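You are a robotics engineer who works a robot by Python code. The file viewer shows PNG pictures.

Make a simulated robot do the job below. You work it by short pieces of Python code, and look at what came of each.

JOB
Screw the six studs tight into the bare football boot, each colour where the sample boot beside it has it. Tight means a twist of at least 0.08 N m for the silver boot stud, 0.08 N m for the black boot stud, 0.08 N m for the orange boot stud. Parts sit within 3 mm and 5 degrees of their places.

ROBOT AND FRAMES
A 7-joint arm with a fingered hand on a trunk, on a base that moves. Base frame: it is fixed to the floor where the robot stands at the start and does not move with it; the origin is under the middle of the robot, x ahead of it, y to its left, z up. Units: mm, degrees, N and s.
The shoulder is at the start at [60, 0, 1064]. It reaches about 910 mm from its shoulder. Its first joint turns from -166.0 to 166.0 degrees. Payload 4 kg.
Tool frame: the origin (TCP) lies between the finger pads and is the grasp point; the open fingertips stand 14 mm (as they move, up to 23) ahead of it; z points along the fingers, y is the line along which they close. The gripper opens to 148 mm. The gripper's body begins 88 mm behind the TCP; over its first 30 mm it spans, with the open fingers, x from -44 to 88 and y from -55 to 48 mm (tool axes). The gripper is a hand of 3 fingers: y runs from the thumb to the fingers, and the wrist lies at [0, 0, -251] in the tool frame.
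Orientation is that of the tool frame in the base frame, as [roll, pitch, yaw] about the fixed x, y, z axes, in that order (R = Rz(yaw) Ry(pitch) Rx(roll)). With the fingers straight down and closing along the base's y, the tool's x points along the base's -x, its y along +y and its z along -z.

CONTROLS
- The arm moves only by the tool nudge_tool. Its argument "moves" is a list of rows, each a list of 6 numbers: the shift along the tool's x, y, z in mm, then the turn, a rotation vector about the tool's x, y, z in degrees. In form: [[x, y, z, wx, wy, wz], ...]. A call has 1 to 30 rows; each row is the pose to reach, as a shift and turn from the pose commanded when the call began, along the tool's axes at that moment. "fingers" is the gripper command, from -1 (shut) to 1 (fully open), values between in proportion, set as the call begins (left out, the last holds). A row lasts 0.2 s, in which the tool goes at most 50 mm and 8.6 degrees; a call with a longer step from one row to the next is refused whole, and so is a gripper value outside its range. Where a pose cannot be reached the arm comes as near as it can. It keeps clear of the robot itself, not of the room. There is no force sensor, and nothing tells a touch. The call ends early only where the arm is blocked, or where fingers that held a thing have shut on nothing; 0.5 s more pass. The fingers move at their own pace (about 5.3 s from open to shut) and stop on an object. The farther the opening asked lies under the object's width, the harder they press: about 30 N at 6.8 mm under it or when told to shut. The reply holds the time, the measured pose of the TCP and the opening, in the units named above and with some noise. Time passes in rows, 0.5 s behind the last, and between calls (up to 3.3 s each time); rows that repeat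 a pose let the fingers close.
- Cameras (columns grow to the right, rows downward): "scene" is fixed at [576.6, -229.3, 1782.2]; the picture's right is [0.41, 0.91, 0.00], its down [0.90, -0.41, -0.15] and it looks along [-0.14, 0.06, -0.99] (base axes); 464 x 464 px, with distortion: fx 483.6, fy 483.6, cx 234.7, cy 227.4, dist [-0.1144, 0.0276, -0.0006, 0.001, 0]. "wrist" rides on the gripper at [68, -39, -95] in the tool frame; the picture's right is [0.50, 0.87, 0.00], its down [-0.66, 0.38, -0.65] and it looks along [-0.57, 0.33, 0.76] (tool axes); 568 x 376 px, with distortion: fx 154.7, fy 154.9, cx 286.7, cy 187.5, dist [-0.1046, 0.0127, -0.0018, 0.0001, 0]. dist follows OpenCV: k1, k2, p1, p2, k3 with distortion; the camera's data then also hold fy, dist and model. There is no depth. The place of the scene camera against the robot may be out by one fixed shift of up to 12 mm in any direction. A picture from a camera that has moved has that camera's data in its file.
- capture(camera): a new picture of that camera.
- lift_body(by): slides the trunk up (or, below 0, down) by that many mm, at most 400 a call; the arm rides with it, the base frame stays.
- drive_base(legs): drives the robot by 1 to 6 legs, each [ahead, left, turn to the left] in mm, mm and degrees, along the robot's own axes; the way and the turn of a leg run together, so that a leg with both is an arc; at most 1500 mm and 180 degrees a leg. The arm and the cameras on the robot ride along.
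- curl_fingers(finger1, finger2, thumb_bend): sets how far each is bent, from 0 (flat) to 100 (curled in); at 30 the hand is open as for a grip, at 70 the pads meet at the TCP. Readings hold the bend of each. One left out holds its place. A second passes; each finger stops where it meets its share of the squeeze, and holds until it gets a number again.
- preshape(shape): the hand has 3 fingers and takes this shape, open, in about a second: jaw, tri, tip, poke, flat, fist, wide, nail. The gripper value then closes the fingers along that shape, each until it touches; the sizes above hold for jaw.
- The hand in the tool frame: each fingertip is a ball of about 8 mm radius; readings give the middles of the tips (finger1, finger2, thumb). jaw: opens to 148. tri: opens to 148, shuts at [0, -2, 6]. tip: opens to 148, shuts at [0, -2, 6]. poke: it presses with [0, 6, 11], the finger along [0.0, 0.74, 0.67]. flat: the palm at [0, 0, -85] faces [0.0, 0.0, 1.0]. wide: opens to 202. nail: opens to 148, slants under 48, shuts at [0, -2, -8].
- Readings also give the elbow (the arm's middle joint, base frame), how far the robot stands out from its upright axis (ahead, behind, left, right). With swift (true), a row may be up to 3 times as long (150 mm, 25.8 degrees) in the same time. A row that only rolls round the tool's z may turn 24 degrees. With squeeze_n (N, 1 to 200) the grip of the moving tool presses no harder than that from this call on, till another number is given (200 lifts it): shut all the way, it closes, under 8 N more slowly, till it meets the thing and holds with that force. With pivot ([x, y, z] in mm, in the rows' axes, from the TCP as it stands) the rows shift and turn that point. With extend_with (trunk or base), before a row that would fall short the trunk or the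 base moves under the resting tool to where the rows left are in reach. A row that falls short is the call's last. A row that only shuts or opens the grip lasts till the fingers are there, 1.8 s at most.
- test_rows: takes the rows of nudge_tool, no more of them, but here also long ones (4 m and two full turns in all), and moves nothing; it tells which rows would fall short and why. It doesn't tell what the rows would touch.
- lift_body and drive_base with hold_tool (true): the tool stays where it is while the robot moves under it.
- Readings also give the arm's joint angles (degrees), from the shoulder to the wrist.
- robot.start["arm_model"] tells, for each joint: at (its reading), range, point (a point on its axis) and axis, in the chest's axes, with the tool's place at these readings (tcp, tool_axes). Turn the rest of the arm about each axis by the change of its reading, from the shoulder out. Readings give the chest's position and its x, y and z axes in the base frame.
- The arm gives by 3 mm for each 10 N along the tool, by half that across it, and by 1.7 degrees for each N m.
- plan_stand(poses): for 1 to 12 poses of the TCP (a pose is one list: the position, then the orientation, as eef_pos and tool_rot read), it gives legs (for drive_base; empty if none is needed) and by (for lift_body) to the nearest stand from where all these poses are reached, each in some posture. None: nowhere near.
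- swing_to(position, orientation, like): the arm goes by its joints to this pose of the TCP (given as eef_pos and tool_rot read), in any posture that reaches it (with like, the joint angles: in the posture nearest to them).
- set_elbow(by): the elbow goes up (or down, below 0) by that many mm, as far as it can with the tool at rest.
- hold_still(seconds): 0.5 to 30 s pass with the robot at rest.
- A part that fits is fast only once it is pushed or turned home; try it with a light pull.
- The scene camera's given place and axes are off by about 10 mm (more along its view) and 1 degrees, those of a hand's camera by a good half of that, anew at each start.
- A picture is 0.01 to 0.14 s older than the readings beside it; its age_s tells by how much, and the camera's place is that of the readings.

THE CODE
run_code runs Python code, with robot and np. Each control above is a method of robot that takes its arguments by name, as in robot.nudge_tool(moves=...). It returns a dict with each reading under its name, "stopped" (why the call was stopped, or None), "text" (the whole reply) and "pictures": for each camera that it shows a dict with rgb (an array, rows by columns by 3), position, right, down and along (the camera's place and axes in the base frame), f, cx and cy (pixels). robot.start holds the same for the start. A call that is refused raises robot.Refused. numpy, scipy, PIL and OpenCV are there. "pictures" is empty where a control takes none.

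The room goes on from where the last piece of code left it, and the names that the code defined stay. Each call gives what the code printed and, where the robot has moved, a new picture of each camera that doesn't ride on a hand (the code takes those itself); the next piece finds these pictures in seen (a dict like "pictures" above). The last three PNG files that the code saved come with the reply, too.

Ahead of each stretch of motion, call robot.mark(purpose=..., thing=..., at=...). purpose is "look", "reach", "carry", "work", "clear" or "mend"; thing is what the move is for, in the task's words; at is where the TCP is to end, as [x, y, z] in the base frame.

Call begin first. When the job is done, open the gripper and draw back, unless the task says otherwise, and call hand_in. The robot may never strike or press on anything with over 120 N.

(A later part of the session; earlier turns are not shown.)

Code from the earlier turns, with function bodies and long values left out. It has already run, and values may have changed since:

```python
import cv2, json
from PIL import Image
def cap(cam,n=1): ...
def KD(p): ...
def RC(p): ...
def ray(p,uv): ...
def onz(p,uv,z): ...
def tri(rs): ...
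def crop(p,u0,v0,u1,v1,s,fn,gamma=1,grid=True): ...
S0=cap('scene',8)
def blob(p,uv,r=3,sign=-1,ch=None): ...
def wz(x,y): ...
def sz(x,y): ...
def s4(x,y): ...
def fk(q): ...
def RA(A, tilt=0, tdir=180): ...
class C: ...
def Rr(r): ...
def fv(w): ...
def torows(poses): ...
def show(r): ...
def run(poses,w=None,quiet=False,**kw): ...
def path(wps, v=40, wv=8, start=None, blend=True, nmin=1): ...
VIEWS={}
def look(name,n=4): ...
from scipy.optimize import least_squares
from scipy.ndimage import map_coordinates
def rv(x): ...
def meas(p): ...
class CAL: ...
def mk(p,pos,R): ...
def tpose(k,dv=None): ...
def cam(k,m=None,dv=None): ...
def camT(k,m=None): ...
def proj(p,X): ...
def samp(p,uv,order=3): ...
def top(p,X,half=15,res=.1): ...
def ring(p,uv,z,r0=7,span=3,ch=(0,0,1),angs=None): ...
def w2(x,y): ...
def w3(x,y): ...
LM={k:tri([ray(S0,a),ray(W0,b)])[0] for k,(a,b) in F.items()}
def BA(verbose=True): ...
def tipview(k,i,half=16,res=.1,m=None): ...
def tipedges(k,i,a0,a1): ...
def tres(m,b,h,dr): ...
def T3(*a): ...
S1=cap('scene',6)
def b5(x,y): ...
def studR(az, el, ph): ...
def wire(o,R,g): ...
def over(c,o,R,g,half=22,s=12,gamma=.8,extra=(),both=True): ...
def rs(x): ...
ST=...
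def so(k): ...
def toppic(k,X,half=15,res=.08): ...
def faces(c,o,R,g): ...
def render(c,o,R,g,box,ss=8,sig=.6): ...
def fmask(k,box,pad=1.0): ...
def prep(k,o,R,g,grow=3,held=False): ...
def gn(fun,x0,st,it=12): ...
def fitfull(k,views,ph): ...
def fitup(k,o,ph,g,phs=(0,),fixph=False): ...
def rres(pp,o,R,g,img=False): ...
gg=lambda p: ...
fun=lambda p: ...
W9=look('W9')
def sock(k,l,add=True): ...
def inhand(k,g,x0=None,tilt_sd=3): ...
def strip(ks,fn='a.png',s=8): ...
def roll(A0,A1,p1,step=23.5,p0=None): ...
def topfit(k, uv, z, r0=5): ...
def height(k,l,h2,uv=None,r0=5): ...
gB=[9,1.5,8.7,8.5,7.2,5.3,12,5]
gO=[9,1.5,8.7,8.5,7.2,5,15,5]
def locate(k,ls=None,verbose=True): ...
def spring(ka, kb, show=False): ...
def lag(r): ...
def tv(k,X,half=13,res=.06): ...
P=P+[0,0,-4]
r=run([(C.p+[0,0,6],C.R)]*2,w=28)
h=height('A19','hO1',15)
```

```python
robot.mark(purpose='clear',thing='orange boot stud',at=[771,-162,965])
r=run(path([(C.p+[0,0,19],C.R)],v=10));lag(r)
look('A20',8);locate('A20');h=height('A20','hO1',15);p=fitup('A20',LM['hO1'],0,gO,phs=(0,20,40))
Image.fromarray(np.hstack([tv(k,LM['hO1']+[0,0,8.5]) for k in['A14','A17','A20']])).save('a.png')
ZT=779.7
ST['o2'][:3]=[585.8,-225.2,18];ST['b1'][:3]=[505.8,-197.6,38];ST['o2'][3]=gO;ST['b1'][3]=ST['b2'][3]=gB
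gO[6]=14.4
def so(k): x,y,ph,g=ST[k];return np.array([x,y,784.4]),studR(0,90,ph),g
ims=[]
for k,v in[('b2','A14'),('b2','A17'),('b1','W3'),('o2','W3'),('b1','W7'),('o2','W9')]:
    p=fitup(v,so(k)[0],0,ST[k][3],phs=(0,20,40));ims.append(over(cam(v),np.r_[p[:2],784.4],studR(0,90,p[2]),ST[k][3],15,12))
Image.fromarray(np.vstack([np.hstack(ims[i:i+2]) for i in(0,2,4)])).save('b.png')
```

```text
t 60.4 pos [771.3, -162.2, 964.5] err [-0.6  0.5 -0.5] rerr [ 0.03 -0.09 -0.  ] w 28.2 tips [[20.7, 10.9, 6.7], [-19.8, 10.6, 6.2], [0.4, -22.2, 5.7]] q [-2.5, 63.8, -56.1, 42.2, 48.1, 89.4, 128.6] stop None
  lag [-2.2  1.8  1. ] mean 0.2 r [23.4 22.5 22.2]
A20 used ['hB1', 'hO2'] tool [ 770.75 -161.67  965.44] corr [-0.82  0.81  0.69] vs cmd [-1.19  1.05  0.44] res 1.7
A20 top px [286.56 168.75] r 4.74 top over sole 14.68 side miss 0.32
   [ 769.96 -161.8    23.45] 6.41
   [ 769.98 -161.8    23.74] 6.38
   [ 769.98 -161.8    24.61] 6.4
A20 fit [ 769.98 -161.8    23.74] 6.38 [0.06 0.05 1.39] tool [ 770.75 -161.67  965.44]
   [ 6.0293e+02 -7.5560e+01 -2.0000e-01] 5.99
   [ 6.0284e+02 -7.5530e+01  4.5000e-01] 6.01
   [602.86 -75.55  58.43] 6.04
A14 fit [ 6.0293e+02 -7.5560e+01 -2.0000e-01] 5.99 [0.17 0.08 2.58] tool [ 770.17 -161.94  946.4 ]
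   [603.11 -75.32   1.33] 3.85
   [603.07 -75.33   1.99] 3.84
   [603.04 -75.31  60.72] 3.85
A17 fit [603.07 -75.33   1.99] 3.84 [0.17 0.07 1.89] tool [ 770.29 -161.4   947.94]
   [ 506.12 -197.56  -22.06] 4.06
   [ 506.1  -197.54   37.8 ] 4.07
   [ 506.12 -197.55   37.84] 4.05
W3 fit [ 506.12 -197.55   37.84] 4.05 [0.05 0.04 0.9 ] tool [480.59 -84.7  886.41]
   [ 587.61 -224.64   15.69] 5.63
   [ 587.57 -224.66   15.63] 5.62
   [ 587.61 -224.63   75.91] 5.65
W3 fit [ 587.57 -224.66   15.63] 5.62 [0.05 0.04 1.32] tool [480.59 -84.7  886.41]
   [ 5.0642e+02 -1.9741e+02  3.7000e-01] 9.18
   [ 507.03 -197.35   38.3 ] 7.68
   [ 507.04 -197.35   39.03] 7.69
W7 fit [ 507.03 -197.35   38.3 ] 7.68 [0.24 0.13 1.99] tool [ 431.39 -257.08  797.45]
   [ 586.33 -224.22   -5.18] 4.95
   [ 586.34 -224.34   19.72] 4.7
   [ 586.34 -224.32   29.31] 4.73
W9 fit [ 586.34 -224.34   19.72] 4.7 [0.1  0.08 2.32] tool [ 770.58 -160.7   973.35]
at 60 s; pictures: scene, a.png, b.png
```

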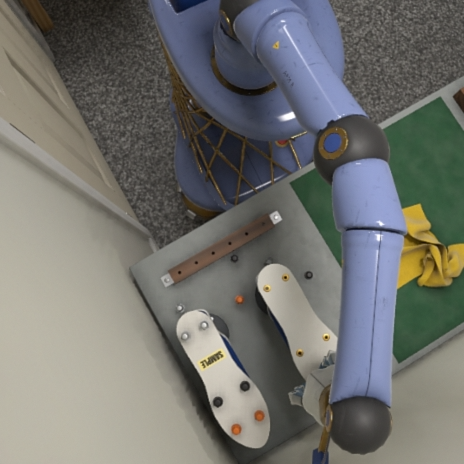

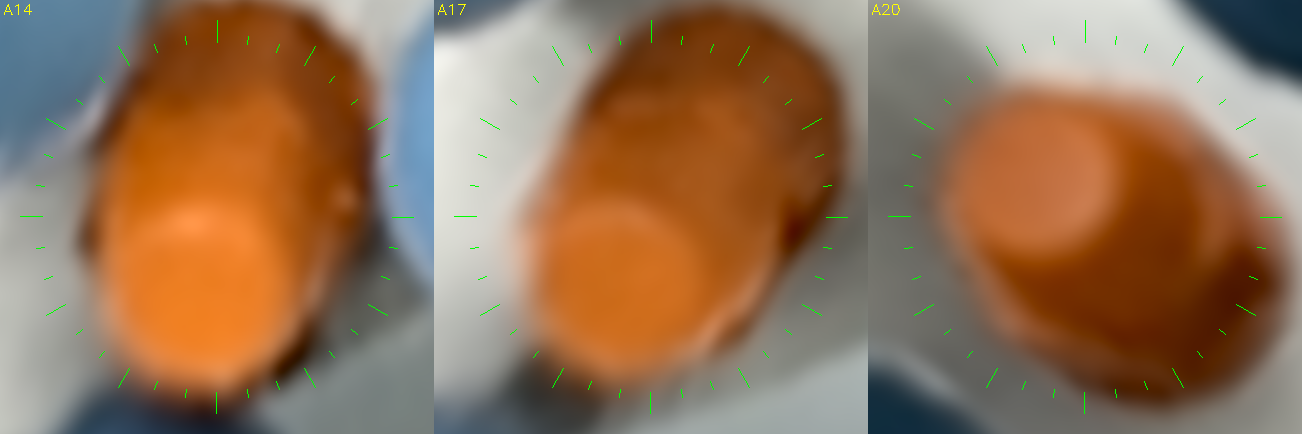

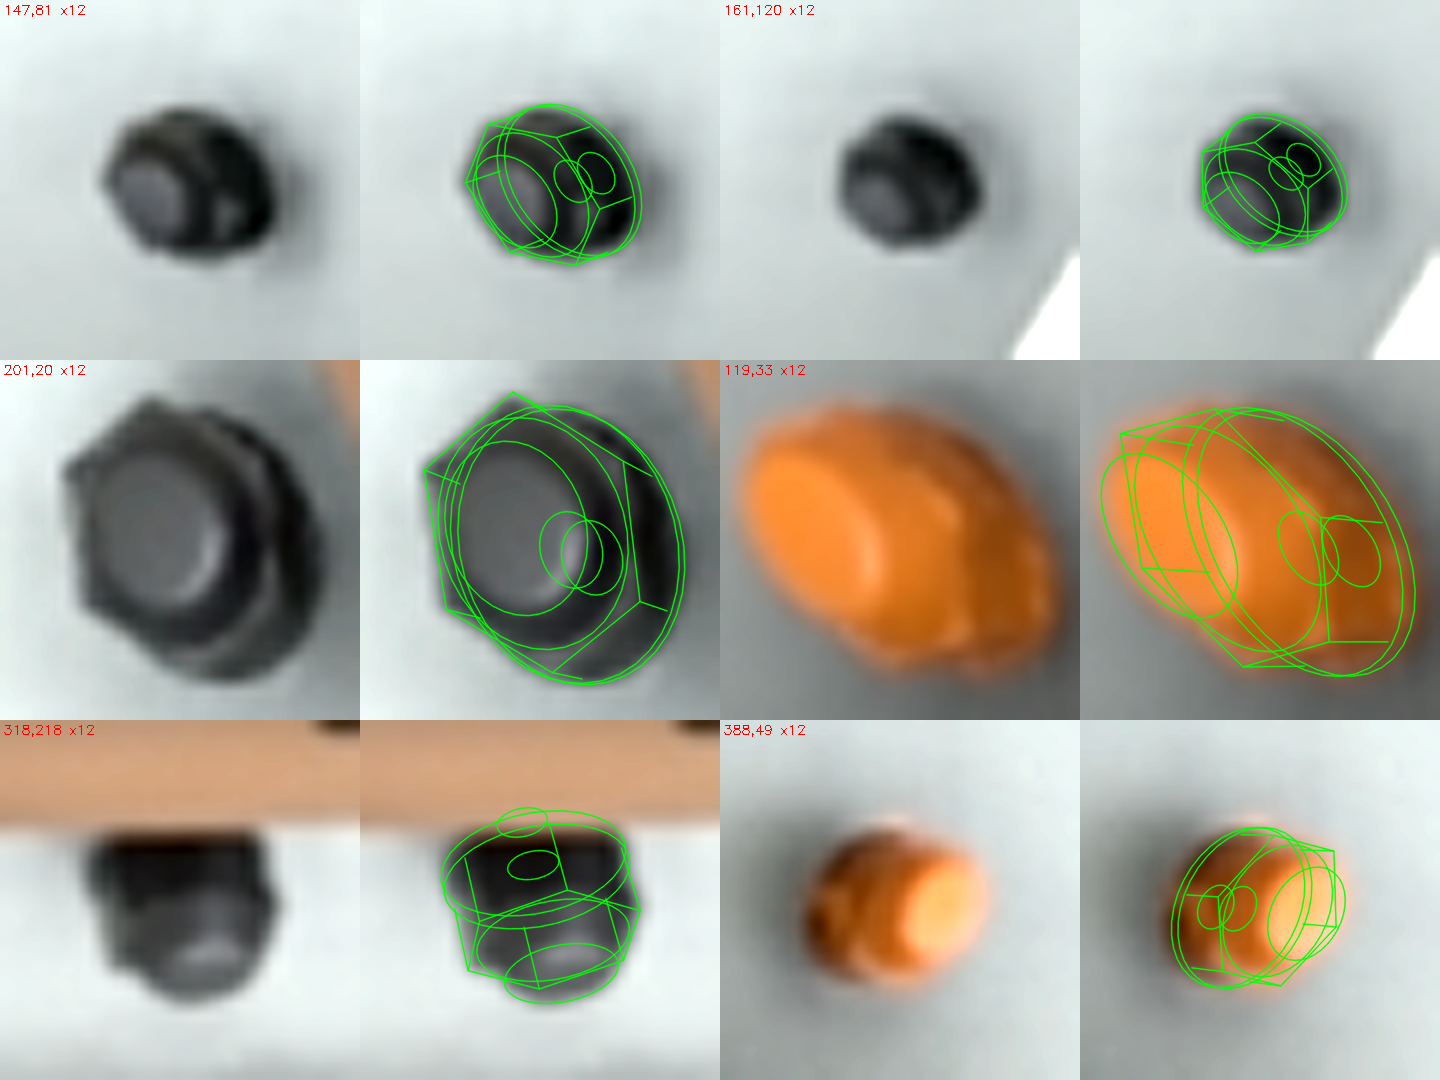

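```python
im=top(cam('S'),[690,-230,930],160,.5);g=im.mean(2);
m=((g>160)).astype(np.uint8);m=cv2.morphologyEx(m,cv2.MORPH_OPEN,np.ones((9,9)))
cs,_=cv2.findContours(m,cv2.RETR_EXTERNAL,cv2.CHAIN_APPROX_NONE);cs=[c for c in cs if cv2.pointPolygonTest(c,(320,150),False)>0]
sole=np.c_[530+cs[0][:,0,0]*.5,-70-cs[0][:,0,1]*.5][::8]
print(sole.min(0),sole.max(0))
sh=np.array([723.3,-281.5])-LM['hB2'][:2];print(sh);sole2=sole+sh
def draw(k,curves,s=2,box=None):
    c=cam(k);box=box or (0,0,c['rgb'].shape[1],c['rgb'].shape[0]);im=crop(c,*box,s,None,gamma=.7)
    for l,col in curves:
        l=np.array(l);Y=(l-c['position'])@RC(c);ok=(Y[:,2]>5)&(np.hypot(Y[:,0],Y[:,1])<2.5*Y[:,2])
        for q in((proj(c,l[ok])-box[:2]+.5)*s).astype(int) if ok.any() else []: cv2.circle(im,tuple(q.tolist()),1,col,-1)
    return im
cv=[(np.c_[S_,np.full(len(S_),z)],col) for S_ in(sole,sole2) for z,col in[(930,(255,0,0)),(870,(255,255,0)),(820,(0,255,0))]]
Image.fromarray(np.vstack([draw('W6',cv,6,(190,215,390,340)),draw('A20',cv,6,(240,140,440,240))])).save('a.png')
Image.fromarray(np.vstack([draw('W3',cv,4,(0,60,250,230)),draw('W5',cv,4,(0,30,250,200))])).save('b.png')
Image.fromarray(draw('W2',cv,6,(100,90,300,260))).save('w.png')
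```

```text
[ 553.  -186.5] [816. -97.]
[  12.54987739 -164.74116841]
at 60 s; pictures: a.png, b.png, w.png
```

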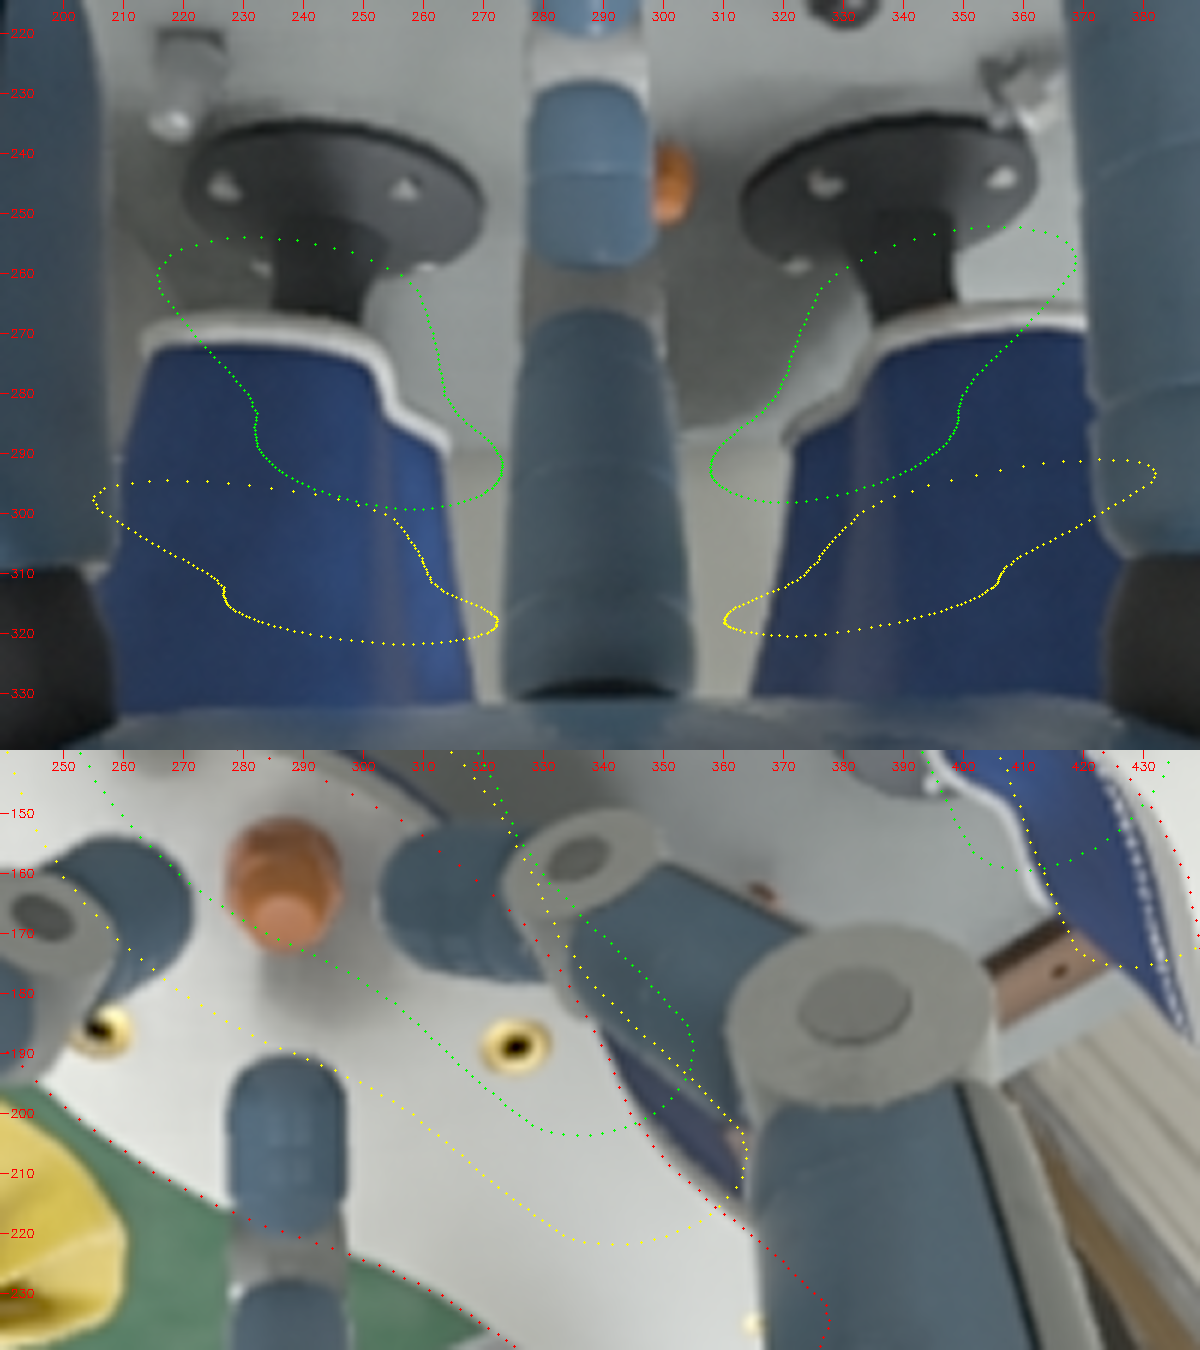

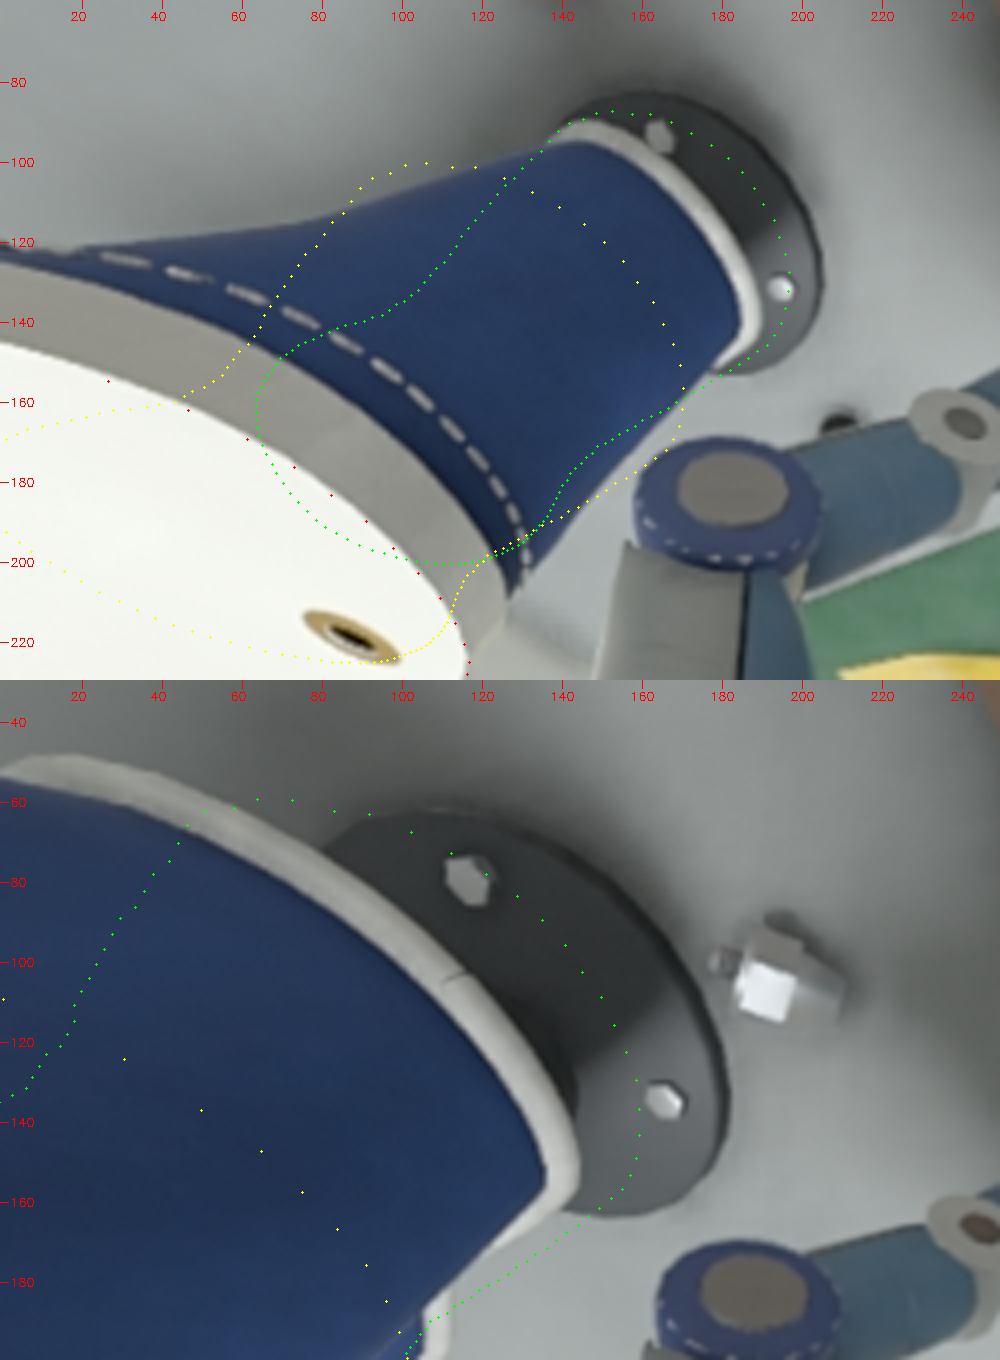

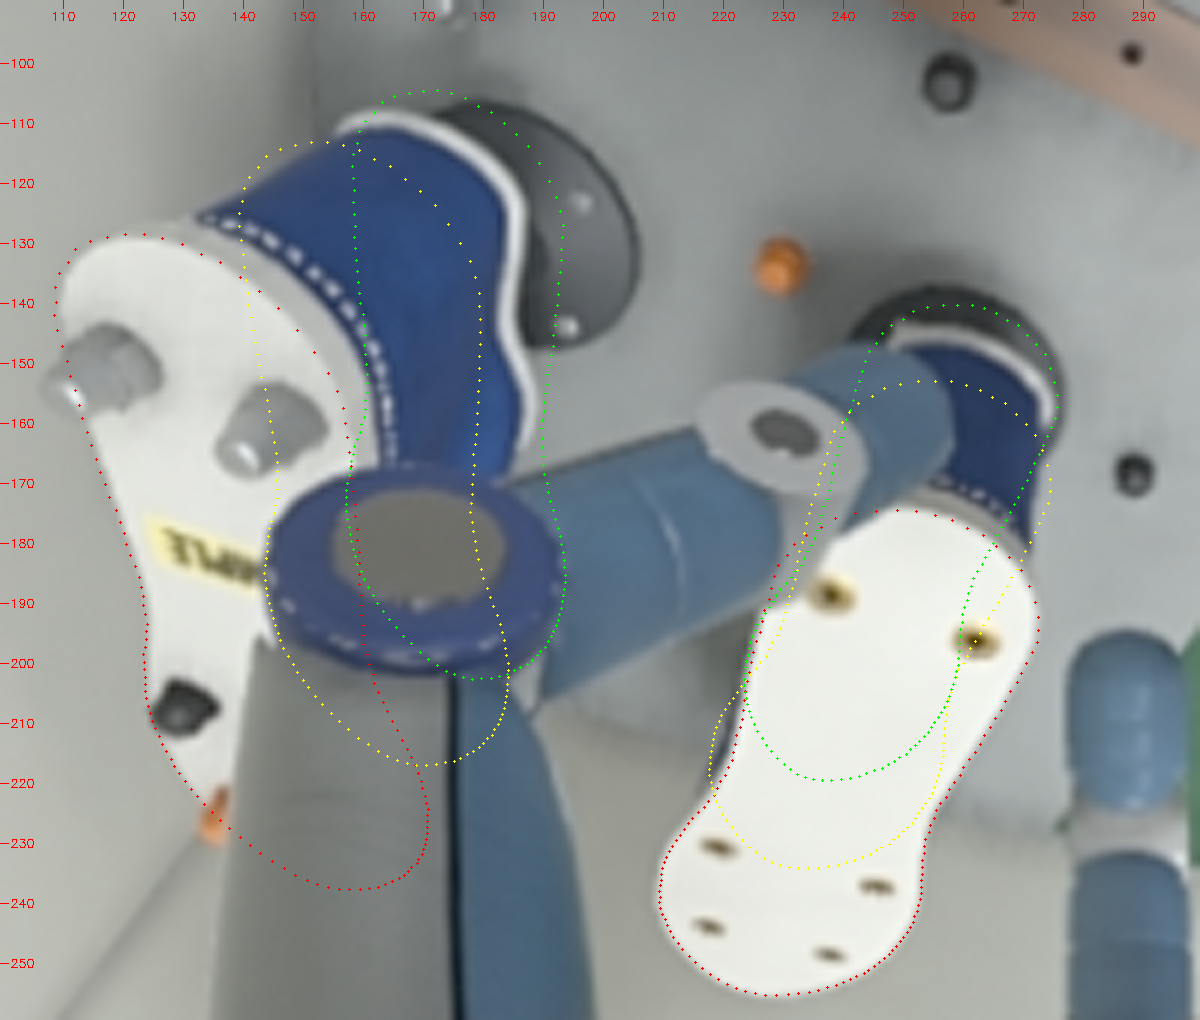

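```python
from scipy.ndimage import distance_transform_edt as edt
def sdf2(poly):
    m=np.zeros((1200,1400),np.uint8);cv2.fillPoly(m,[np.round((poly-[250,-500])*2).astype(np.int32)],1);return (edt(1-m)-edt(m))/2
D1,D2=sdf2(sole),sdf2(sole2)
c5=cam('W5');e=np.array([onz(c5,u,785) for u in[(85,68),(108,62.5),(140,68),(165,88),(178,118),(178,145),(155,163)]])
f=least_squares(lambda x:np.hypot(*(e[:,:2]-x[:2]).T)-x[2],[600,-150,40]);disc=f.x;print('disc',disc,f.fun.round(1))
ux=np.array([np.cos(np.radians(4.8)),np.sin(np.radians(4.8))]);uy=np.array([-ux[1],ux[0]]);rackc=(LM['r1'][:2]+LM['r6'][:2])/2
def ext(d2,dz): return np.minimum(np.maximum(d2,dz),0)+np.hypot(np.maximum(d2,0),np.maximum(dz,0))
OBST={'hO1':(770,-161.6,930,944.5),'b1':(506,-197.5,780,796.5),'b2':(603,-75.4,780,796.5),'o2':(586.5,-224.7,780,799),'s1':(550.5,-341,780,802),'lie':(546,-138,780,798)}
for l,h in[('hS1',18),('hS2',18),('hB1',12),('hB2',12),('hO1',15),('hO2',15)]: OBST['samp'+l]=(*(LM[l][:2]+sh),930,930+h)
BX=108.
def world(P,skip=()):
    out={};x,y,z=P.T
    for n,D,s_ in[('boot',D1,0*sh),('sample',D2,sh)]:
        d=map_coordinates(D,[(y+500)*2,(x-250)*2],order=1,mode='nearest');rr=np.hypot(x-disc[0]-s_[0],y-disc[1]-s_[1])
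        out[n]=np.minimum.reduce([ext(d,abs(z-922)-8),ext(d+2,abs(z-877)-43),ext(rr-15,abs(z-810)-30)])
        out[n+'disc']=ext(rr-disc[2],z-786)
    q=P[:,:2]-rackc;out['rack']=ext(ext(abs(q@ux)-16,abs(q@uy)-118),z-791.3)
    q=P[:,:2]-[428,-405];out['wall']=q@uy+4;out['back']=450-q@ux;out['table']=ext(-q@ux,z-779.7)
    out['carriage']=ext(np.hypot(np.maximum(x-BX-105,0),y)-140,z-905)
    for n,(a,b,z0,z1) in OBST.items(): out[n]=ext(np.hypot(x-a,y-b)-(9 if n!='lie' else 13),np.maximum(z-z1,z0-z))
    return {k:v for k,v in out.items() if k not in skip}
def hand(rt=(23,23,23)):
    S=[]
    for az,r_ in zip(np.radians([30,150,-90]),rt):
        k=(r_-26)/56
        pts=[(r_,7,8.7),(42+36*k,-10-6*k,11),(54.5+12*k,-41-6*k,15),(36,-92,13.5),(33,-112,15)]
        for (a,b) in zip(pts,pts[1:]):
            for t in np.linspace(0,1,6):
                rr,z,rad=np.array(a)*(1-t)+np.array(b)*t
                if 0<t<1: rad=min(rad,9.5 if z>-41 else 12.5)
                S.append([rr*np.cos(az),rr*np.sin(az),z,rad])
    for z,R_ in[(-98,44),(-110,44),(-122,44),(-134,42),(-150,38),(-170,36),(-190,36),(-210,36)]:
        for az in np.radians(np.arange(0,360,15)): S.append([(R_-10)*np.cos(az),(R_-10)*np.sin(az),z,10])
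    S.append([0,0,-251,45]);u=np.array([np.cos(np.radians(-30)),np.sin(np.radians(-30))])
    S.append([*(u*85),-103,17])
    for t in np.linspace(0,1,6): S.append([*(u*(82-45*t)),-112-45*t,8])
    return np.array(S)
def clear(p,R,rt=(23,23,23),skip=(),n=3):
    H=hand(rt);W=world(H[:,:3]@R.T+p,skip);o=sorted((round(float((v-H[:,3]).min()),1),k) for k,v in W.items());return o[:n]
def pclear(ps,rt=(23,23,23),skip=(),n=4):
    H=hand(rt);best={};prev=(C.p,C.R)
    for i,b in enumerate(ps):
        for p,R in path([b],v=6,wv=3,start=prev):
            for k,v in world(H[:,:3]@R.T+p,skip).items():
                d=round(float((v-H[:,3]).min()),1)
                if k not in best or d<best[k][0]: best[k]=(d,k,i)
        prev=b
    return sorted(best.values())[:n]
def drawhand(Sp,k,rt,box,s):
    c=mk(Sp,cam('S')['position'],RC(cam('S')));t,R=tpose(k);H=hand(rt);im=crop(c,*box,s,None);m=np.zeros(im.shape[:2],np.uint8)
    for h in H:
        X=R@h[:3]+t;q=((proj(c,X)[0]-box[:2]+.5)*s).astype(int);cv2.circle(m,tuple(q.tolist()),int(h[3]*483*s/((X-c['position'])@c['along'])),1,-1)
    cv2.drawContours(im,cv2.findContours(m,cv2.RETR_LIST,cv2.CHAIN_APPROX_NONE)[0],-1,(0,255,0),1);return im
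S2=cap('scene',3)
Image.fromarray(np.hstack([drawhand(S1,'W5',(23,)*3,(225,165,335,275),6),drawhand(S2,'A20',(22,)*3,(280,354,390,464),6)])).save('a.png')
Image.fromarray(drawhand(S0,'W0',(82,)*3,(20,0,180,110),6)).save('b.png')
for k in['b2','o2','s1']:
    x,y=OBST[k][:2];print(k)
    for tl in[0,6,9,12,15,18,21,24]:
        best=[]
        for td in ([0] if tl==0 else range(75,215,15)):
            for A in range(0,360,10):
                c_=clear(np.array([x,y,798.5]),RA(A,tl,td),(21,)*3,skip=(k,'table'),n=1)[0];best.append((c_[0],td,A,c_[1]))
        print(tl,sorted(best)[::-1][:4])
```

```text
disc [ 605.36722305 -151.56850066   43.51521019] [-0.2 -1.8  1.2  2.3 -1.  -2.1  1.5]
b2
0 [(-0.4, 0, 160, 'boot'), (-0.4, 0, 40, 'boot'), (-0.8, 0, 150, 'boot'), (-0.8, 0, 30, 'boot')]
6 [(8.5, 120, 160, 'boot'), (8.5, 120, 40, 'boot'), (8.5, 105, 160, 'boot'), (8.5, 105, 40, 'boot')]
9 [(10.7, 105, 160, 'boot'), (10.7, 105, 40, 'boot'), (10.6, 120, 160, 'boot'), (10.6, 120, 40, 'boot')]
12 [(12.9, 105, 160, 'boot'), (12.9, 105, 40, 'boot'), (12.8, 120, 160, 'boot'), (12.8, 120, 40, 'boot')]
15 [(13.8, 90, 160, 'bootdisc'), (13.8, 90, 40, 'bootdisc'), (13.2, 75, 160, 'boot'), (13.2, 75, 40, 'boot')]
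18 [(15.4, 105, 150, 'boot'), (15.4, 105, 30, 'boot'), (15.2, 90, 150, 'boot'), (15.2, 90, 30, 'boot')]
21 [(15.8, 105, 150, 'bootdisc'), (15.8, 105, 30, 'bootdisc'), (15.6, 90, 150, 'bootdisc'), (15.6, 90, 30, 'bootdisc')]
24 [(15.8, 90, 150, 'bootdisc'), (15.8, 90, 30, 'bootdisc'), (15.8, 75, 160, 'bootdisc'), (15.8, 75, 40, 'bootdisc')]
o2
0 [(-5.4, 0, 200, 'boot'), (-5.7, 0, 340, 'boot'), (-5.7, 0, 220, 'boot'), (-5.7, 0, 190, 'boot')]
6 [(1.9, 210, 190, 'boot'), (0.3, 210, 200, 'sample'), (-0.9, 195, 190, 'boot'), (-1.0, 195, 200, 'boot')]
9 [(5.3, 210, 190, 'boot'), (2.0, 195, 190, 'boot'), (1.7, 195, 200, 'boot'), (0.6, 210, 200, 'sample')]
12 [(7.8, 210, 190, 'boot'), (4.4, 195, 190, 'boot'), (2.8, 195, 200, 'sample'), (1.0, 210, 200, 'sample')]
15 [(9.7, 210, 190, 'boot'), (7.0, 195, 190, 'boot'), (3.6, 195, 200, 'sample'), (1.9, 210, 200, 'sample')]
18 [(10.6, 210, 190, 'sample'), (10.1, 195, 190, 'boot'), (4.7, 195, 200, 'sample'), (3.1, 180, 190, 'boot')]
21 [(11.0, 195, 190, 'bootdisc'), (10.8, 210, 190, 'sample'), (5.7, 195, 200, 'sample'), (5.7, 180, 190, 'boot')]
24 [(11.2, 210, 190, 'bootdisc'), (10.6, 195, 190, 'bootdisc'), (8.0, 180, 190, 'boot'), (7.9, 180, 200, 'boot')]
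s1
0 [(-21.1, 0, 170, 'sample'), (-21.1, 0, 140, 'sample'), (-21.1, 0, 50, 'sample'), (-21.4, 0, 350, 'sample')]
6 [(-10.9, 210, 140, 'sample'), (-11.2, 210, 160, 'sample'), (-11.2, 210, 130, 'sample'), (-11.2, 195, 140, 'sample')]
9 [(-5.5, 210, 140, 'sample'), (-5.7, 210, 160, 'sample'), (-5.7, 210, 130, 'sample'), (-5.8, 210, 150, 'sample')]
12 [(-0.6, 195, 150, 'sample'), (-0.7, 195, 140, 'sample'), (-1.3, 195, 160, 'sample'), (-2.0, 180, 130, 'sample')]
15 [(2.8, 180, 150, 'sample'), (2.8, 180, 140, 'sample'), (1.0, 195, 150, 'wall'), (1.0, 195, 140, 'wall')]
18 [(6.7, 180, 150, 'sample'), (6.1, 180, 140, 'wall'), (5.2, 165, 140, 'sample'), (3.8, 165, 130, 'wall')]
21 [(9.9, 165, 140, 'sample'), (7.7, 180, 150, 'sample'), (6.3, 180, 140, 'wall'), (5.5, 150, 130, 'sample')]
24 [(9.6, 165, 140, 'sampledisc'), (9.0, 180, 150, 'sample'), (8.0, 150, 140, 'sample'), (6.6, 180, 140, 'wall')]
at 60 s; pictures: a.png, b.png
```

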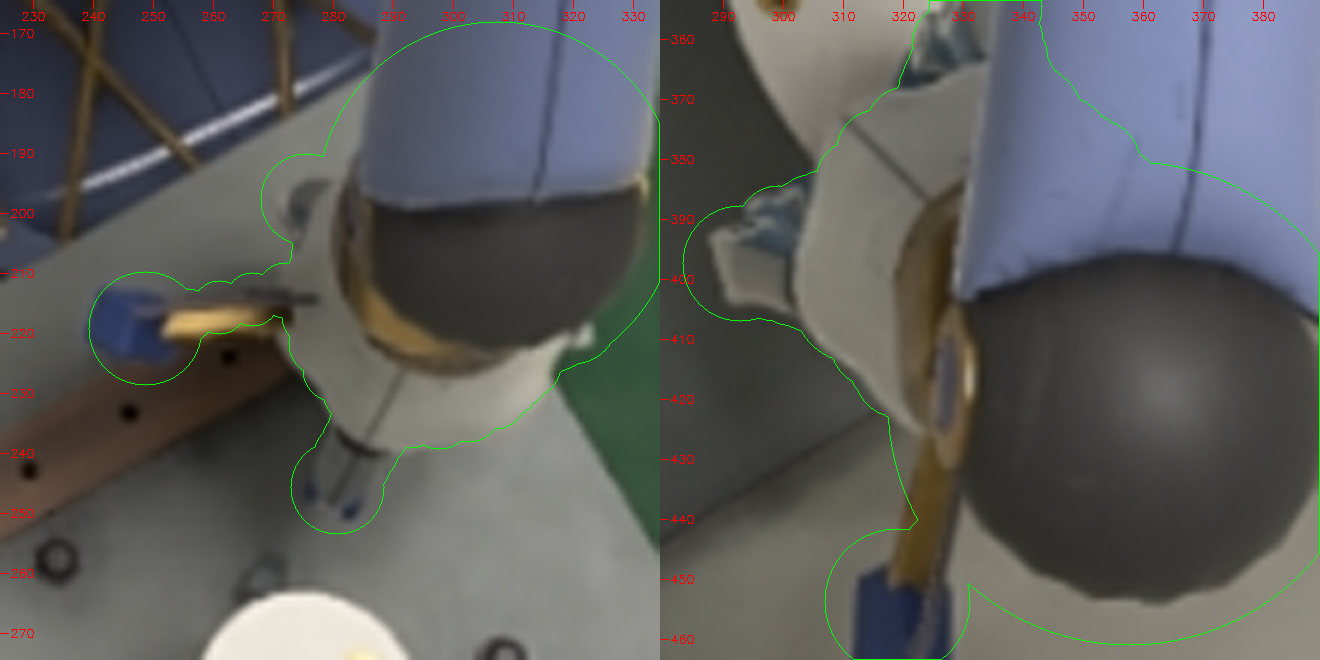

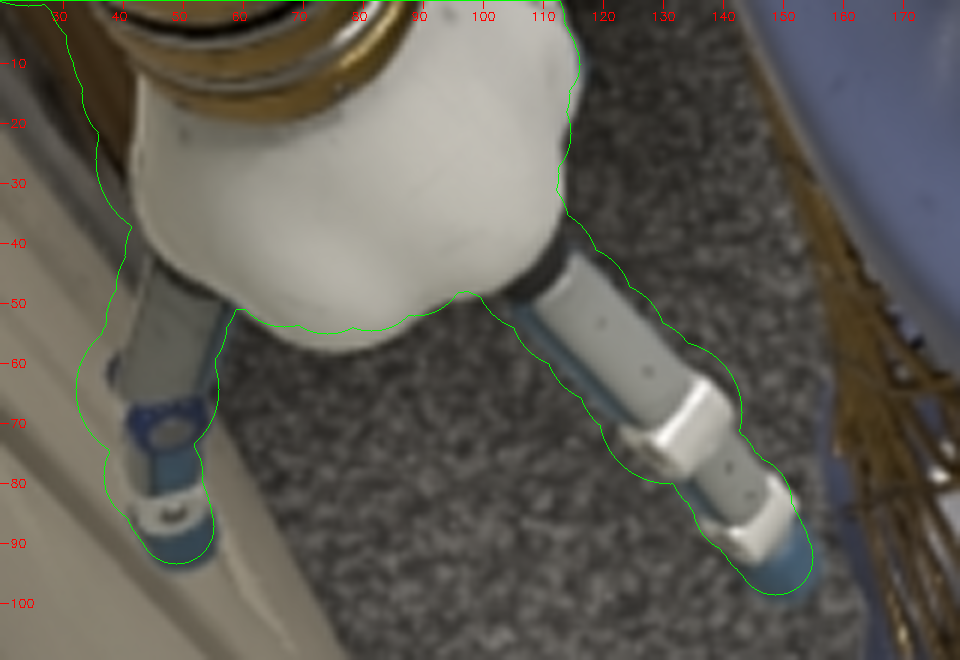

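```python
def hand(rt=(23,23,23)):
    S=[]
    for i,(az,r_) in enumerate(zip(np.radians([30,150,-90]),rt)):
        k=(r_-26)/56
        pts=[(r_,6.7,9),(42+36*k,-9.5-6*k,9.7) if i<2 else (36+42*k,-14-3*k,9.7),(54.5+12*k,-41-6*k,14),(36,-92,13.5),(35,-118,15)]
        for (a,b) in zip(pts,pts[1:]):
            for t in np.linspace(0,1,6):
                rr,z,rad=np.array(a)*(1-t)+np.array(b)*t
                if 0<t<1: rad=min(rad,9.5 if z>-41 else 12.5)
                S.append([rr*np.cos(az),rr*np.sin(az),z,rad])
    for z,R_ in[(-98,44),(-110,44),(-122,44),(-134,42),(-150,38),(-170,36),(-190,36),(-210,36)]:
        for az in np.radians(np.arange(0,360,15)): S.append([(R_-10)*np.cos(az),(R_-10)*np.sin(az),z,10])
    S.append([0,0,-251,45]);u=np.array([np.cos(np.radians(-30)),np.sin(np.radians(-30))])
    S.append([*(u*85),-103,17])
    for t in np.linspace(0,1,6): S.append([*(u*(82-45*t)),-112-45*t,8])
    return np.array(S)
def gpos(xy,R,zc=791.3): return np.r_[xy,zc]-R[:,2]*6
res=[]
for tl in(8,10,12,14):
    for td in(200,210,220,230):
        for A in(184,188,192,196):
            R=RA(A,tl,td);res.append((tl,td,A,clear(gpos([586.5,-224.7],R),R,(21,)*3,skip=('o2','table'),n=2)))
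for tl in(8,10,12,14): print(*sorted([x for x in res if x[0]==tl],key=lambda x:-x[3][0][0])[:3],sep='\n')
Rg=RA(190,11,212);Pg=gpos([586.5,-224.7],Rg)
for pre,hi in[(Pg-Rg[:,2]*28,[550,-240,975]),(Pg+[-8,-3,28],[535,-236,975]),(Pg+[-8,-3,28],[520,-238,975])]:
    ps=path([([700,-185,985],RA(20)),(hi,Rg),(pre,Rg),(Pg,Rg)]);print(pclear(ps,(22,)*3,skip=('o2','table','hO1')))
```

```text
(8, 220, 192, [(6.7, 'sample'), (6.9, 'boot')])
(8, 230, 192, [(5.8, 'sample'), (8.4, 'boot')])
(8, 230, 188, [(5.5, 'boot'), (6.5, 'sample')])
(10, 210, 192, [(7.5, 'boot'), (8.0, 'sample')])
(10, 220, 188, [(7.0, 'boot'), (7.3, 'sample')])
(10, 220, 192, [(7.0, 'sample'), (9.8, 'boot')])
(12, 210, 192, [(8.6, 'sample'), (10.1, 'boot')])
(12, 210, 188, [(8.2, 'boot'), (10.6, 'sample')])
(12, 200, 188, [(7.1, 'boot'), (12.1, 'bootdisc')])
(14, 210, 188, [(9.7, 'boot'), (10.4, 'sample')])
(14, 210, 192, [(9.4, 'sample'), (12.5, 'boot')])
(14, 200, 188, [(9.1, 'boot'), (12.1, 'bootdisc')])
[(9.2, 'boot', 34), (9.3, 'sample', 34), (10.1, 'back', 0), (12.9, 'bootdisc', 34)]
[(9.2, 'boot', 34), (9.5, 'sample', 34), (10.1, 'back', 0), (12.9, 'bootdisc', 34)]
[(9.2, 'boot', 34), (9.5, 'sample', 34), (10.1, 'back', 0), (12.9, 'bootdisc', 34)]
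at 60 s; pictures: none, as the robot has not moved
```

```python
def undist(k,az,el,fov=70,n=700):
    c=cam(k);d=np.array([np.cos(np.radians(az))*np.cos(np.radians(el)),np.sin(np.radians(az))*np.cos(np.radians(el)),np.sin(np.radians(el))])
    e1=np.cross(d,[0,0,1]);e1/=np.linalg.norm(e1);e2=np.cross(d,e1);g=np.linspace(-1,1,n)*np.tan(np.radians(fov/2));A,B=np.meshgrid(g,g)
    return samp(c,proj(c,c['position']+100*(d+A.reshape(-1,1)*e1+B.reshape(-1,1)*e2))).reshape(n,n,3)
Image.fromarray(np.hstack([crop(W9,180,90,300,340,5,None,gamma=.8),crop(VIEWS['A3'],170,90,290,340,5,None,gamma=.8)])).save('a.png')
crop(S0,200,300,464,464,5,'b.png')
for uv in[(238,462),(398,362),(463,326)]:
    X=onz(cam('S'),uv,779.7);print(X.round(),(X[:2]-[428,-405])@ux)
for uv in[(190,30),(220,100),(240,150)]:
    X=onz(cam('W9'),uv,779.7);print(X.round(),(X[:2]-[428,-405])@ux)
print('cam reach',(LM['hO1'][:2]-[428,-405])@ux,(LM['hO2'][:2]-[428,-405])@ux)
crop(VIEWS['A20'],0,0,568,376,2,'w.png')
```

```text
[ 880. -367.  780.] 454.01975991654604
[844.  13. 780.] 449.4221261092396
[841. 171. 780.] 459.47420182129565
[ 891. -290.  780.] 470.67854299186575
[ 876. -193.  780.] 464.56113019851654
[867. -99. 780.] 463.3552072311533
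cam reach 361.2413925504749 361.32155600377877
at 60 s; pictures: a.png, b.png, w.png
```

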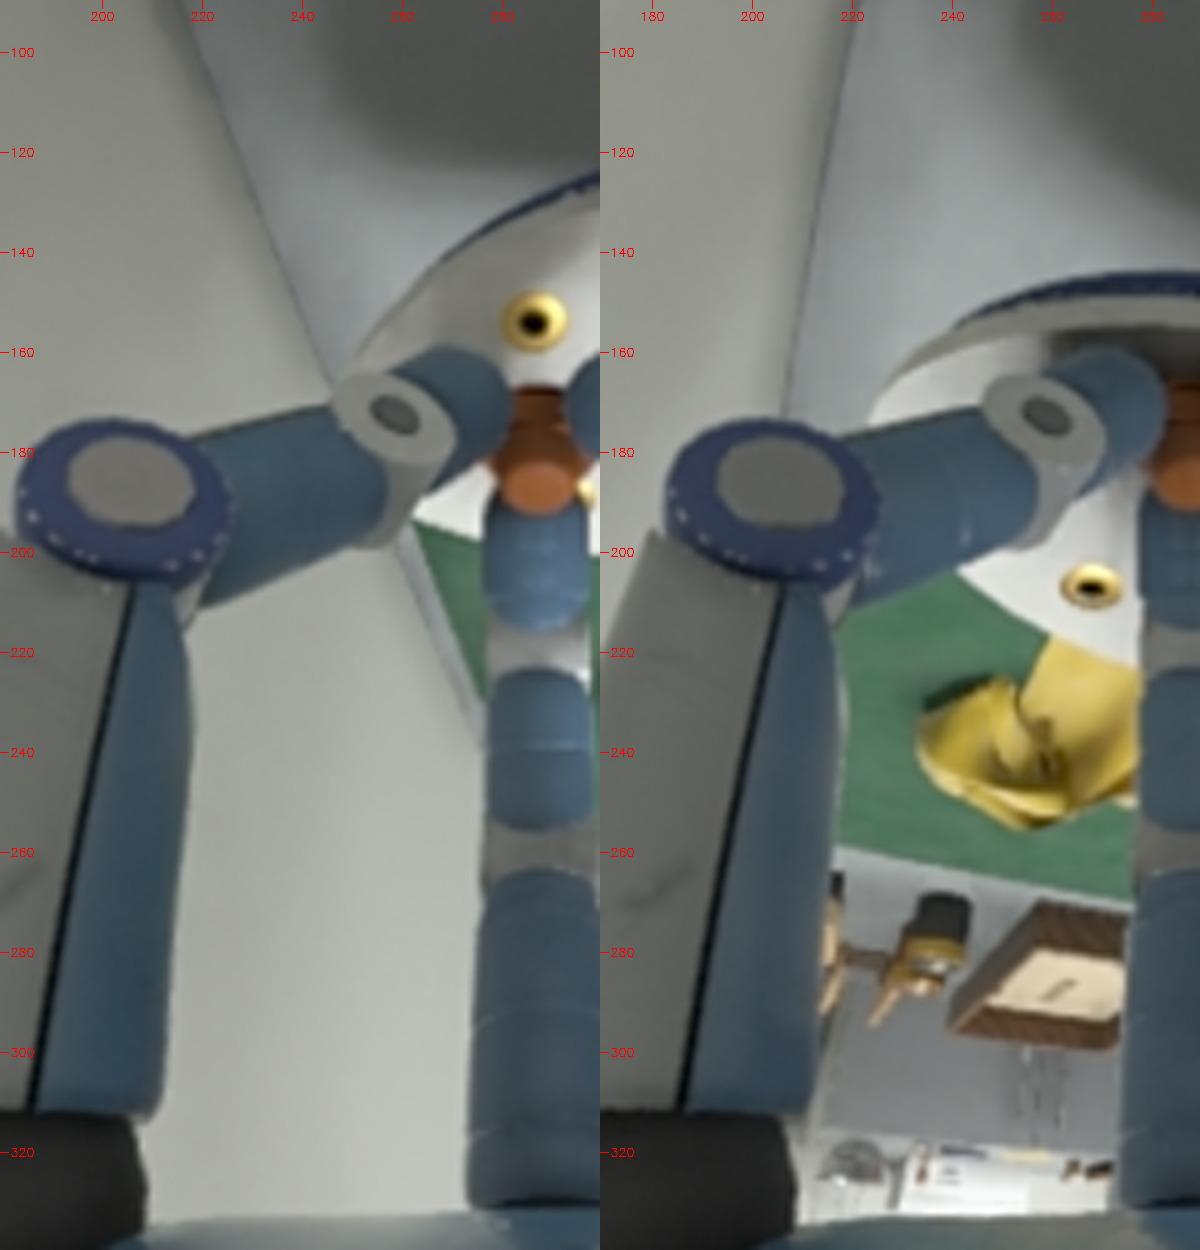

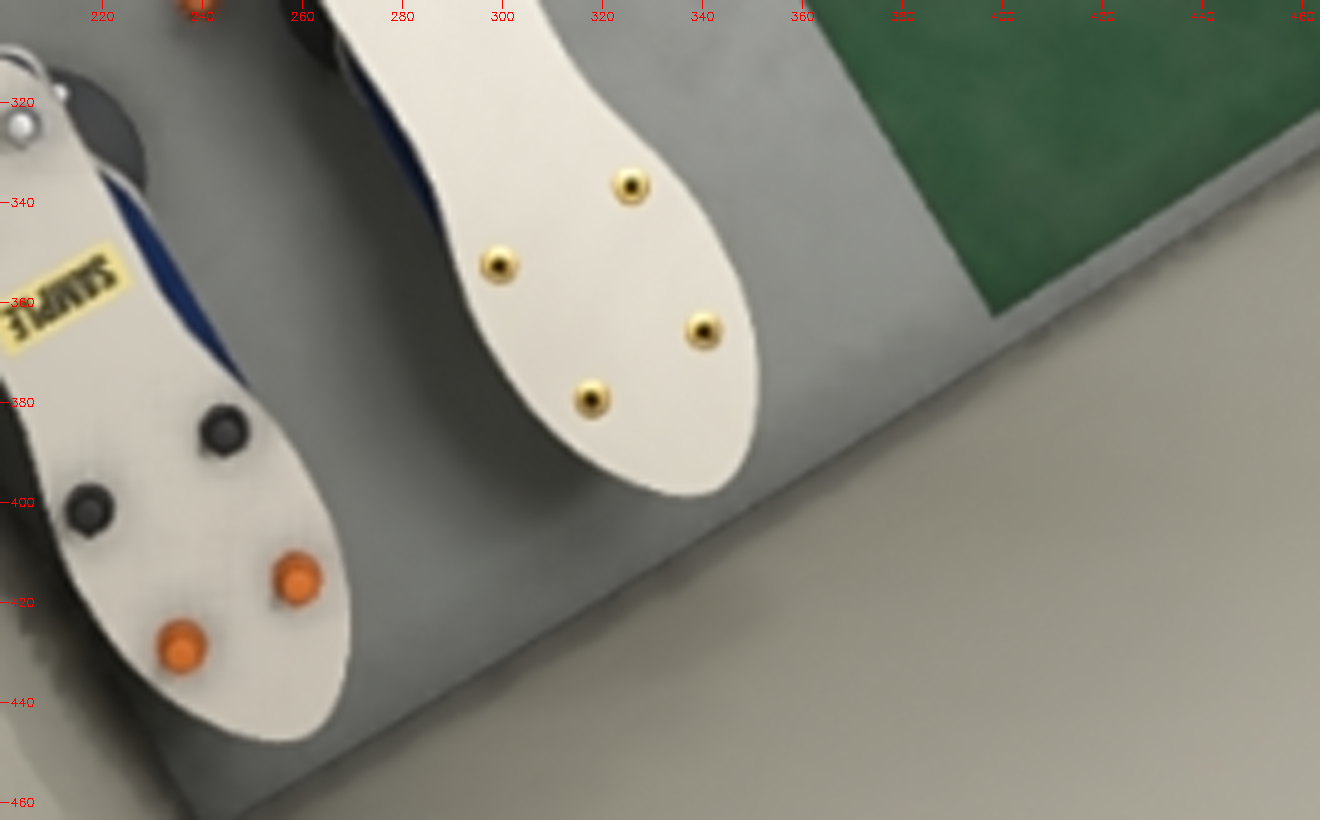

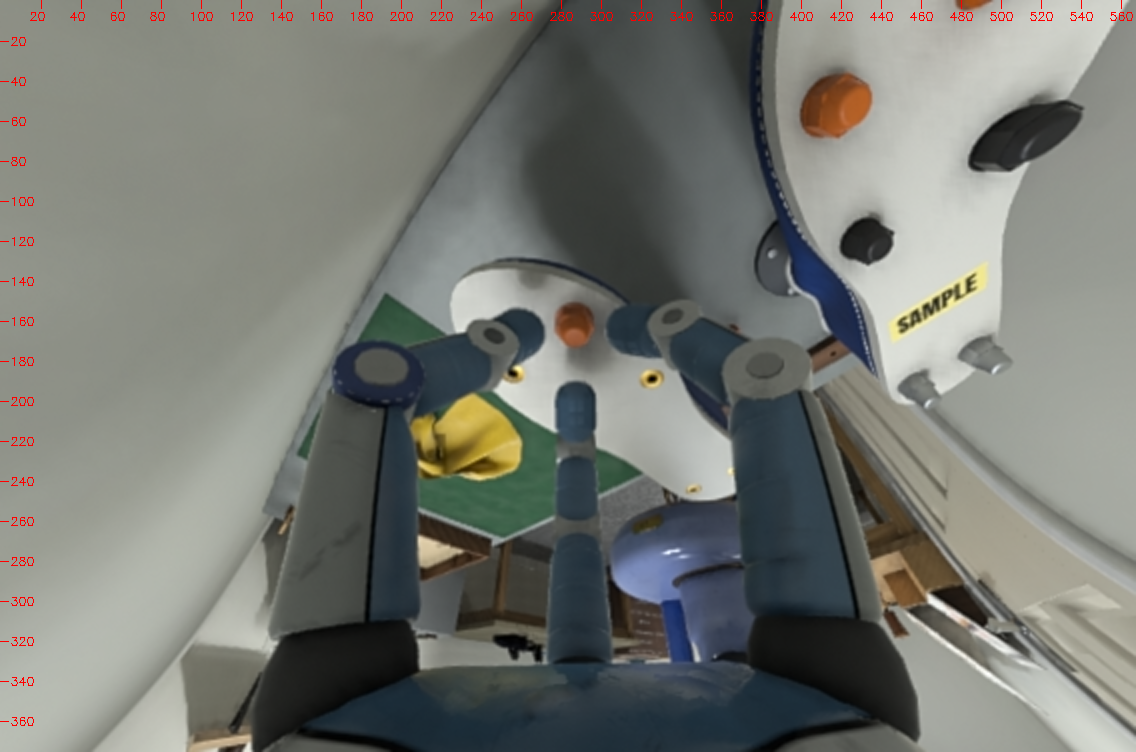

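```python
def path2(wps,v=40,wv=8,wr=8,start=None):
    # waypoints (pos,A,tilt,tdir); the roll runs on continuously
    def tv_(t,d): return t*np.array([np.cos(np.radians(d)),np.sin(np.radians(d))])
    W=[np.r_[p,A,tv_(t,d)] for p,A,t,d in [start]+wps]
    L=[max(np.linalg.norm(b[:3]-a[:3])/v,np.hypot((b[3]-a[3])/wr,np.linalg.norm(b[4:]-a[4:])/wv),1e-6) for a,b in zip(W,W[1:])]
    T=sum(L);cum=np.r_[0,np.cumsum(L)];n=int(np.ceil(T+(1 if T>2 else 0)));w=np.ones(n)
    if T>2:w[0]=w[-1]=.5
    ss=np.cumsum(w)/w.sum()*T;W=np.array(W);out=[]
    for x in ss:
        q=np.array([np.interp(x,cum,W[:,j]) for j in range(6)]);out.append((q[:3],RA(q[3],np.hypot(*q[4:]),np.degrees(np.arctan2(q[5],q[4])))))
    return out
Rg=RA(191,10,213);Pg=gpos([586.5,-224.7],Rg);pre=Pg-Rg[:,2]*28+[1.2,-.5,0]
ps=path2([([690,-195,982],50,0,0),([552,-242,965],191,10,213),(pre,191,10,213)],wr=20,wv=20,v=36,start=(C.p,-40,0,0))
print(len(ps),pclear(ps,(22,)*3,skip=('table','hO1')),robot.test_rows(moves=torows(ps))['text'])
robot.mark(purpose='reach',thing='orange boot stud',at=Pg.round().tolist())
try: r=run(ps,w=28)
except robot.Refused as e:
    print(e);r=run(ps,w=28,swift=True)
look('B1');p=fitup('B1',[586.5,-224.7,784.4],17,gO)
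crop(VIEWS['B1'],0,0,568,376,2,'w.png')
Image.fromarray(over(cam('B1'),np.r_[p[:2],784.4],studR(0,90,p[2]),gO,24,12)).save('a.png')
```

```text
17 [(7.8, 'sample', 16), (9.4, 'back', 0), (10.0, 'boot', 16), (13.7, 'o2', 16)] would fall short: row 10, 11, 12, 13, 14, 15, 16, 17 (row 10: joint 7 at its end (1 is at the shoulder); short by 5.0 mm and 85.0 degrees; another posture of the arm reaches the last pose; with extend_with the robot looks for a place from which the rows are in reach)
fingertips at the last pose, as now bent (base frame): [[568.0, -211.0, 819.0], [604.0, -224.0, 823.0], [576.0, -248.0, 816.0]]
row 1 steps farther than a row can; nothing moved
t 64.3 pos [581.7, -227.2, 823.0] err [-1.   1.2 -1.8] rerr [0.07 0.23 0.02] w 28.2 tips [[20.7, 10.9, 6.7], [-19.8, 10.6, 6.2], [0.4, -22.2, 5.7]] q [23.6, 37.9, -12.8, 106.4, 29.5, 36.1, -128.4] stop None
B1 fit [ 588.01 -224.06   20.32] 5.0 [0.06 0.05 2.59] tool [ 582.32 -227.53  823.83]
at 64 s; pictures: scene, w.png, a.png
```

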